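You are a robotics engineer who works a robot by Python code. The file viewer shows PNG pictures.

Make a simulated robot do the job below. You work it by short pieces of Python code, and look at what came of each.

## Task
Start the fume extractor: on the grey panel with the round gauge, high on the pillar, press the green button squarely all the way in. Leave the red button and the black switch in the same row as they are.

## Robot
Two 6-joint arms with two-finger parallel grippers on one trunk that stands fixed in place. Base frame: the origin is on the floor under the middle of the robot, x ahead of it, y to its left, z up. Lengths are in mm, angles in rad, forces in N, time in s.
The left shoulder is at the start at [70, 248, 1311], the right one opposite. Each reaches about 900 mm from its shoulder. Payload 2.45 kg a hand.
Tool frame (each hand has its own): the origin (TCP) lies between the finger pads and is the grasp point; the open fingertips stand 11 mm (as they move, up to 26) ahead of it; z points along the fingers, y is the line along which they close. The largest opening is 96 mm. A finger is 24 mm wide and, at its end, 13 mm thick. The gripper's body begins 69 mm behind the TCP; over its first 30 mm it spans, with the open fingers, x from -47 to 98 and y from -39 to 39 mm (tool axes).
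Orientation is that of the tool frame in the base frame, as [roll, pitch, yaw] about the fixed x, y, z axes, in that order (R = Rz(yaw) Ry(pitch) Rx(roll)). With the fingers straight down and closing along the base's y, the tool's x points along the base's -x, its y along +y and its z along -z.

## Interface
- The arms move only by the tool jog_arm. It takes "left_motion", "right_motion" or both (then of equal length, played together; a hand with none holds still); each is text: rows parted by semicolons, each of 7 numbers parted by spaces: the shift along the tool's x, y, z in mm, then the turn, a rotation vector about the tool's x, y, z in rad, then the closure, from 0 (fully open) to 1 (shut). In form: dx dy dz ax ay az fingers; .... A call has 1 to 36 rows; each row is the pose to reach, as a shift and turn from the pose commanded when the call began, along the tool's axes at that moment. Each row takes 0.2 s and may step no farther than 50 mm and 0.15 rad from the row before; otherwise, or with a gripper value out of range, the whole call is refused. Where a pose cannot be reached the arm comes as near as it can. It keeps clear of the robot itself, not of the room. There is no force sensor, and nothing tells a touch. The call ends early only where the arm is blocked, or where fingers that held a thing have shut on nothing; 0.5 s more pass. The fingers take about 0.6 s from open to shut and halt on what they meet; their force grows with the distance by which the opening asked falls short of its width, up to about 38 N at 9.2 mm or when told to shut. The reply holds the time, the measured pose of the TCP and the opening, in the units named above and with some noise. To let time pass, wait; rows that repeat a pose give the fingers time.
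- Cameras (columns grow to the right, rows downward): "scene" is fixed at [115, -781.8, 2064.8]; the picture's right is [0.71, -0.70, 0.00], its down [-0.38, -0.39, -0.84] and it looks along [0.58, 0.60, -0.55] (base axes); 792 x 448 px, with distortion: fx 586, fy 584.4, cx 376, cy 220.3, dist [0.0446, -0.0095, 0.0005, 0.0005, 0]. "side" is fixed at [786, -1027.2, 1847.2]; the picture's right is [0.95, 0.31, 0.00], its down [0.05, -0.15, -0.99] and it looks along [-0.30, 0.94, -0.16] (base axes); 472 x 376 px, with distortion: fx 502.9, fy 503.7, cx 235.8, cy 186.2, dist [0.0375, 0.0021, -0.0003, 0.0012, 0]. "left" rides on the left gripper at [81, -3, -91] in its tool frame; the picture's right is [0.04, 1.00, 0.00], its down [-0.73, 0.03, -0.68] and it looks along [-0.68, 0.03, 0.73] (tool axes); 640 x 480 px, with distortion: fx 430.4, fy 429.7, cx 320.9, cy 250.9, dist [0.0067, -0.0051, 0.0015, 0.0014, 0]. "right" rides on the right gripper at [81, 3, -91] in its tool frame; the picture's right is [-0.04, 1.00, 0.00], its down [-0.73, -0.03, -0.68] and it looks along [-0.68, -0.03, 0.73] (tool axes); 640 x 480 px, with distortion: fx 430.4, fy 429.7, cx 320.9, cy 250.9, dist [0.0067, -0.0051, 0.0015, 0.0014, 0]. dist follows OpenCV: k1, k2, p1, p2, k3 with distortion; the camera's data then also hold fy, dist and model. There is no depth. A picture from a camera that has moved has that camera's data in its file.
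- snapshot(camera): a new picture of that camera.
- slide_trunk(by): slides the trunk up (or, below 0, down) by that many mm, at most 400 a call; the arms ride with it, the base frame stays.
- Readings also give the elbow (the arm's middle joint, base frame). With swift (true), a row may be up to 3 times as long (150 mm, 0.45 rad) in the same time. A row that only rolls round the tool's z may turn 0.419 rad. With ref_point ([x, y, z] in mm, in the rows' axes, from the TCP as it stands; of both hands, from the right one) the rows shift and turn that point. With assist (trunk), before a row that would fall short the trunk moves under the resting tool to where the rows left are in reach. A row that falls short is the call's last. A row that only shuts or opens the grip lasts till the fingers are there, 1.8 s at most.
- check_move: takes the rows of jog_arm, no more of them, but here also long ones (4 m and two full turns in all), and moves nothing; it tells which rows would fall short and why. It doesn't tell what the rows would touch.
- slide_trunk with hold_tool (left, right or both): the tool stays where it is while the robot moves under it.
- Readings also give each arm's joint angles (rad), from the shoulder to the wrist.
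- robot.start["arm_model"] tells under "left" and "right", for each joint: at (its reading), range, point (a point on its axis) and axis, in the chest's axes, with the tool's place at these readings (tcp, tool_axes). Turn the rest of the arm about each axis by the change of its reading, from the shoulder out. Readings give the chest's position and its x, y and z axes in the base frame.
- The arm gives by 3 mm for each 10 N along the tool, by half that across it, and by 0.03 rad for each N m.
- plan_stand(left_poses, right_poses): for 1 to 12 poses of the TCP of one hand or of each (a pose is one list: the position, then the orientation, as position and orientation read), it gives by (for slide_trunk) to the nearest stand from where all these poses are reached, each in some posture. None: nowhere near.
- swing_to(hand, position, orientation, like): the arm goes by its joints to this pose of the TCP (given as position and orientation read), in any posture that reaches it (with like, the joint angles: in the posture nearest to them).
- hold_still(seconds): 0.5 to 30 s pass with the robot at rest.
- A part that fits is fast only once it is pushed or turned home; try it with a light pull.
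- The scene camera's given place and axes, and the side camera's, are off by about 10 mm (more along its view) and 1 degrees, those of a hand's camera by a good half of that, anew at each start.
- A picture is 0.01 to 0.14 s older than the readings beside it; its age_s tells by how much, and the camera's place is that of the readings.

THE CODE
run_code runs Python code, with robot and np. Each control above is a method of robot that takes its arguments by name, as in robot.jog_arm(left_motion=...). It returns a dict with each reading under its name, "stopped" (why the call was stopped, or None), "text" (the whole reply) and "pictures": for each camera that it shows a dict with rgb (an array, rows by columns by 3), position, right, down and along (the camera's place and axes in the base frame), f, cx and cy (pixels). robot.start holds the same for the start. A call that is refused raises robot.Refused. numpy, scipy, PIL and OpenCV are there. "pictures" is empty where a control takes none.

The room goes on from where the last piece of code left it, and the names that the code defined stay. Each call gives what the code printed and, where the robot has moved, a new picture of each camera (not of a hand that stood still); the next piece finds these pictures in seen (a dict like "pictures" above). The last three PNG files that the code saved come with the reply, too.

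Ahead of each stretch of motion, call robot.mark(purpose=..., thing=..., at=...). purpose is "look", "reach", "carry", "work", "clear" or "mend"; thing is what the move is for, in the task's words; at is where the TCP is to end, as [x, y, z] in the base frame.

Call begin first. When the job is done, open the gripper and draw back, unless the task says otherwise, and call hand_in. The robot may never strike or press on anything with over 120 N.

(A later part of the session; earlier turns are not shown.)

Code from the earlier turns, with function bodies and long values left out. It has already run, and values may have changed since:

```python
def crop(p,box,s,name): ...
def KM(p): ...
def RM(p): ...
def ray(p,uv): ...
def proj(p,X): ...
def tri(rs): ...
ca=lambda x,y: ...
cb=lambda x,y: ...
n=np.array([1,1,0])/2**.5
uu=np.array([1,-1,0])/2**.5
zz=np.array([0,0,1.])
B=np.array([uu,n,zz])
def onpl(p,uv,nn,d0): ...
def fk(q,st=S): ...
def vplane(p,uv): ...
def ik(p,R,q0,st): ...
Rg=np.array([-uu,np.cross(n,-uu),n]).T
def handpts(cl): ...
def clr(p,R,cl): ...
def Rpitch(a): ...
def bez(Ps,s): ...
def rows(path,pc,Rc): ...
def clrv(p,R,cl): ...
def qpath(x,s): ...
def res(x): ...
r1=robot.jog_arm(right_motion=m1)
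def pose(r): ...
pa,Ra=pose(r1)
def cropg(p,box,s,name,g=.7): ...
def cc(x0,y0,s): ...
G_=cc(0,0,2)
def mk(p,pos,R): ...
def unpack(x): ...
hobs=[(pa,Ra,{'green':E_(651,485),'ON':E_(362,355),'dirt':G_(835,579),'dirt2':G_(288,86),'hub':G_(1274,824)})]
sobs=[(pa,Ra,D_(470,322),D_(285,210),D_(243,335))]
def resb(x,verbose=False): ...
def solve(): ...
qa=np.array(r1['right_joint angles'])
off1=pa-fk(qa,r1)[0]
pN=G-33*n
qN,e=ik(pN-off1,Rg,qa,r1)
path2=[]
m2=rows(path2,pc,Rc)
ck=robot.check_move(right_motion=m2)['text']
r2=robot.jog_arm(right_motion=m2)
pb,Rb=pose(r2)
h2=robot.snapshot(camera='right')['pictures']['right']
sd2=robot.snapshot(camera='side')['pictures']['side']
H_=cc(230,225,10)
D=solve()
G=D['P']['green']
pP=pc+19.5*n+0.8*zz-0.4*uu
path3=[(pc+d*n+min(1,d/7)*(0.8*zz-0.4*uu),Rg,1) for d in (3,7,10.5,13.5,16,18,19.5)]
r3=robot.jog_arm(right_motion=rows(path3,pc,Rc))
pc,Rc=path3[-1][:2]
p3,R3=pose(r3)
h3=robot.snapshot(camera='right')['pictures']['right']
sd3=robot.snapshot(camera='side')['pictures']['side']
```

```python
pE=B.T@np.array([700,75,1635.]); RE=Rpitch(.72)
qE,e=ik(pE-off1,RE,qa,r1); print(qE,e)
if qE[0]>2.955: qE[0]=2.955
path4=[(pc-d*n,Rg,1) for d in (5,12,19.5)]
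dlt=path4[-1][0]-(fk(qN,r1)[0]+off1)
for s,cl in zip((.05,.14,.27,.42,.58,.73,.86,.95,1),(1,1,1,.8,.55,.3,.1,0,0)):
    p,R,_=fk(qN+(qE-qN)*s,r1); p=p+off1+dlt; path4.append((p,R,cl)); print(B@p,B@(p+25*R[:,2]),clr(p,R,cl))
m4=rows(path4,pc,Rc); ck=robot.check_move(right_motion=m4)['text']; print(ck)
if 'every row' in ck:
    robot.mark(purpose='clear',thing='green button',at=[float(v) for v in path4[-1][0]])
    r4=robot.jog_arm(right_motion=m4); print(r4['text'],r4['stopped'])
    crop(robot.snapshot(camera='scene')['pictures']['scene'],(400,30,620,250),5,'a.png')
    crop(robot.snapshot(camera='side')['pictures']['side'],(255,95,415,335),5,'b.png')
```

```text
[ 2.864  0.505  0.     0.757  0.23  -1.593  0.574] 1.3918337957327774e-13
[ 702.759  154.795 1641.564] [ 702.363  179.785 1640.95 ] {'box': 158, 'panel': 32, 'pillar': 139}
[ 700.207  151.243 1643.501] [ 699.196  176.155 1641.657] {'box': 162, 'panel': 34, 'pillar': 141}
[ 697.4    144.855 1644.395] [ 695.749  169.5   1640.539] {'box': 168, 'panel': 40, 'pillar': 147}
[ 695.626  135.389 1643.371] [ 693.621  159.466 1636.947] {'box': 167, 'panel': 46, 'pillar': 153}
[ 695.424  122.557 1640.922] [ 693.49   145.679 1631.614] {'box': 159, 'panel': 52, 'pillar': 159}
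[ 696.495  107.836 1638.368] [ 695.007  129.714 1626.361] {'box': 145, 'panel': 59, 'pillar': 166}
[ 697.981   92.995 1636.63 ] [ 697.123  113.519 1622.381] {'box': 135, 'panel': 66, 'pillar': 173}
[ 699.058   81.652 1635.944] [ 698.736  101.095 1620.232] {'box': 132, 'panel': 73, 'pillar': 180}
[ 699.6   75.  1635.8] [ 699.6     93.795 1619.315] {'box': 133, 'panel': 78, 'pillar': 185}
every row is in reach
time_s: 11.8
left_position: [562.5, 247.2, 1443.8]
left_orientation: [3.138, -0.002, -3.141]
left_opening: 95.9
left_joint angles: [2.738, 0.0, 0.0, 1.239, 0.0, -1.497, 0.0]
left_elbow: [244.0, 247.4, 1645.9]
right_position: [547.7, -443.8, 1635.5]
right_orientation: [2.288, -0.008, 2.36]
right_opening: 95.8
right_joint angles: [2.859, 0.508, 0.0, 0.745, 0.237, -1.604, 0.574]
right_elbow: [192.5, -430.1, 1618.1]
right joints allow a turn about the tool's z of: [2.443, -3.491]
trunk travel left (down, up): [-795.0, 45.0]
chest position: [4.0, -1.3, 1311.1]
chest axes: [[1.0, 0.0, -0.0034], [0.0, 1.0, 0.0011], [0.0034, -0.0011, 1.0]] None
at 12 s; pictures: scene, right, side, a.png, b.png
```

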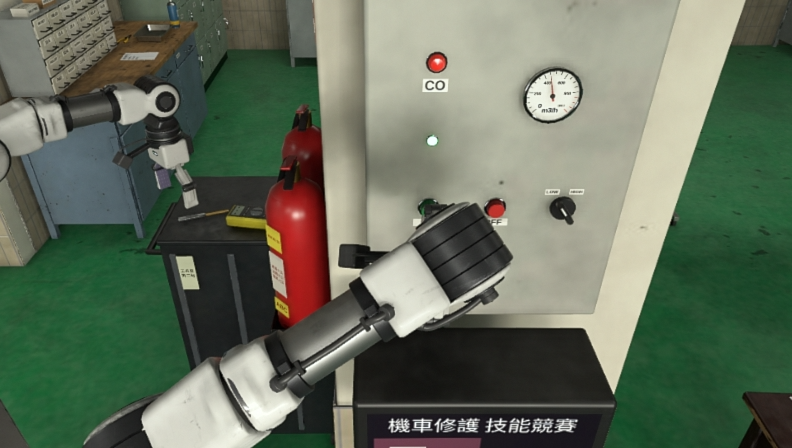

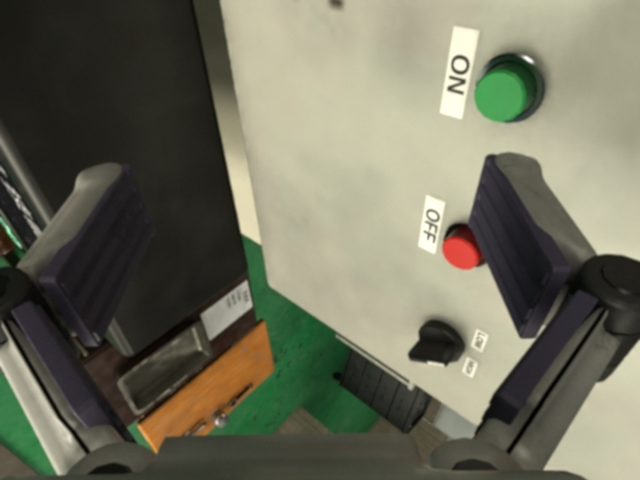

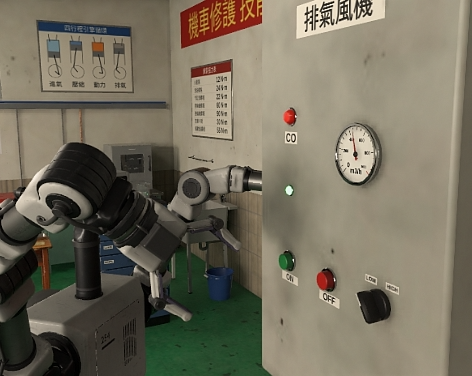

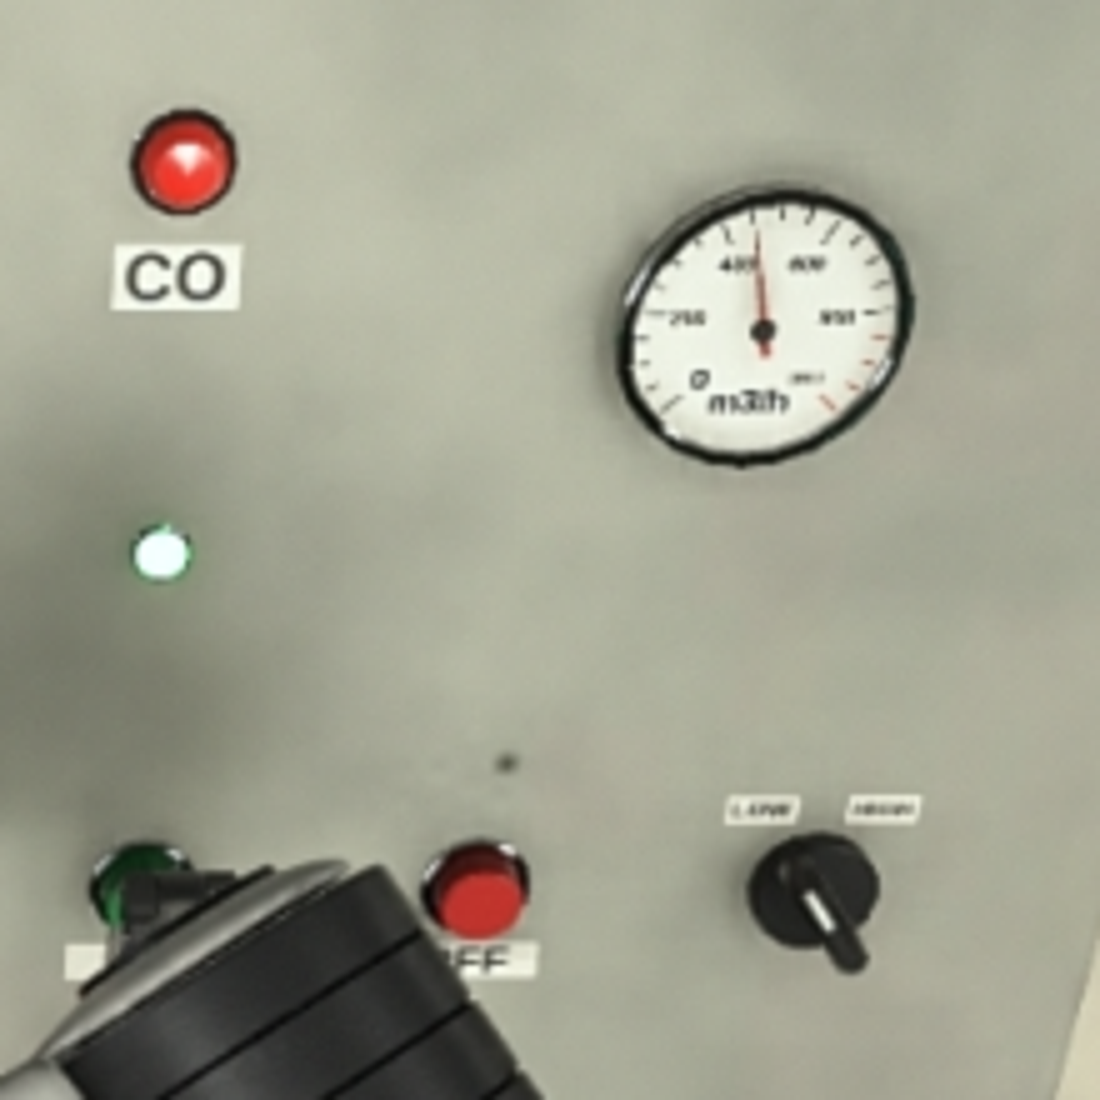

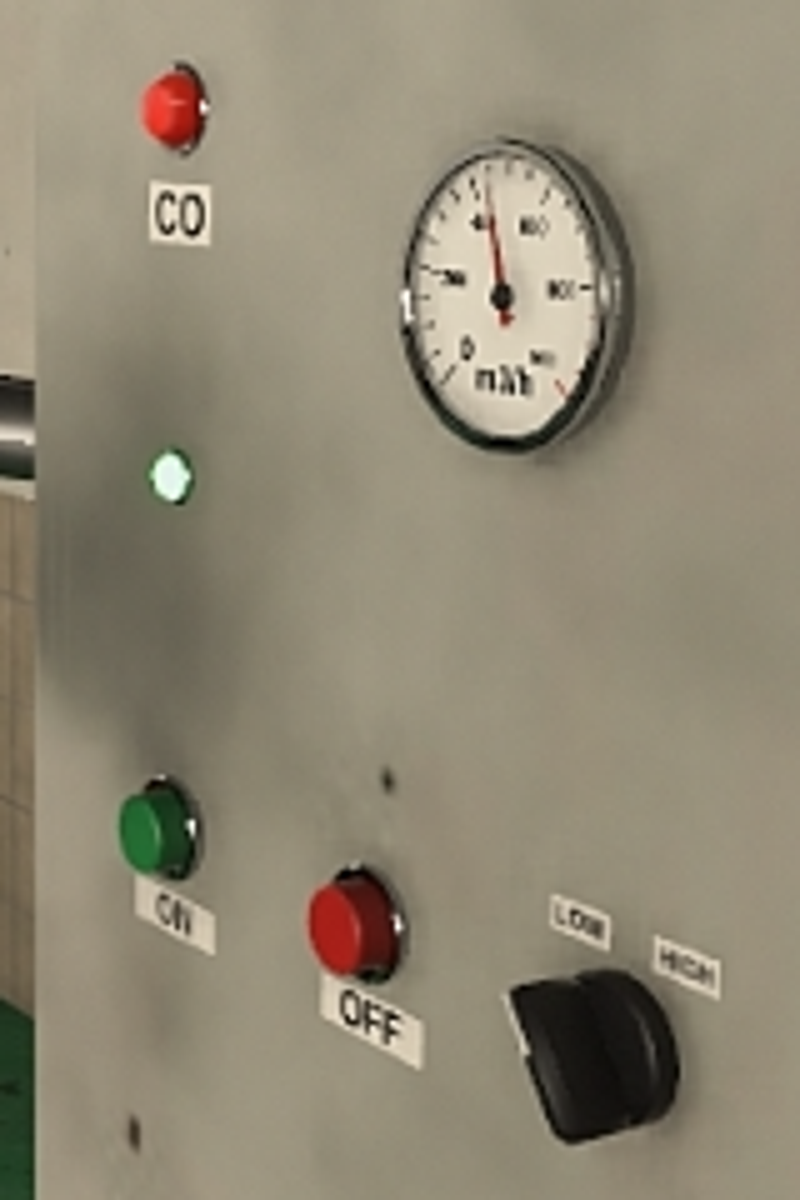

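Request:
hand_in()

```text
Handed in.
```

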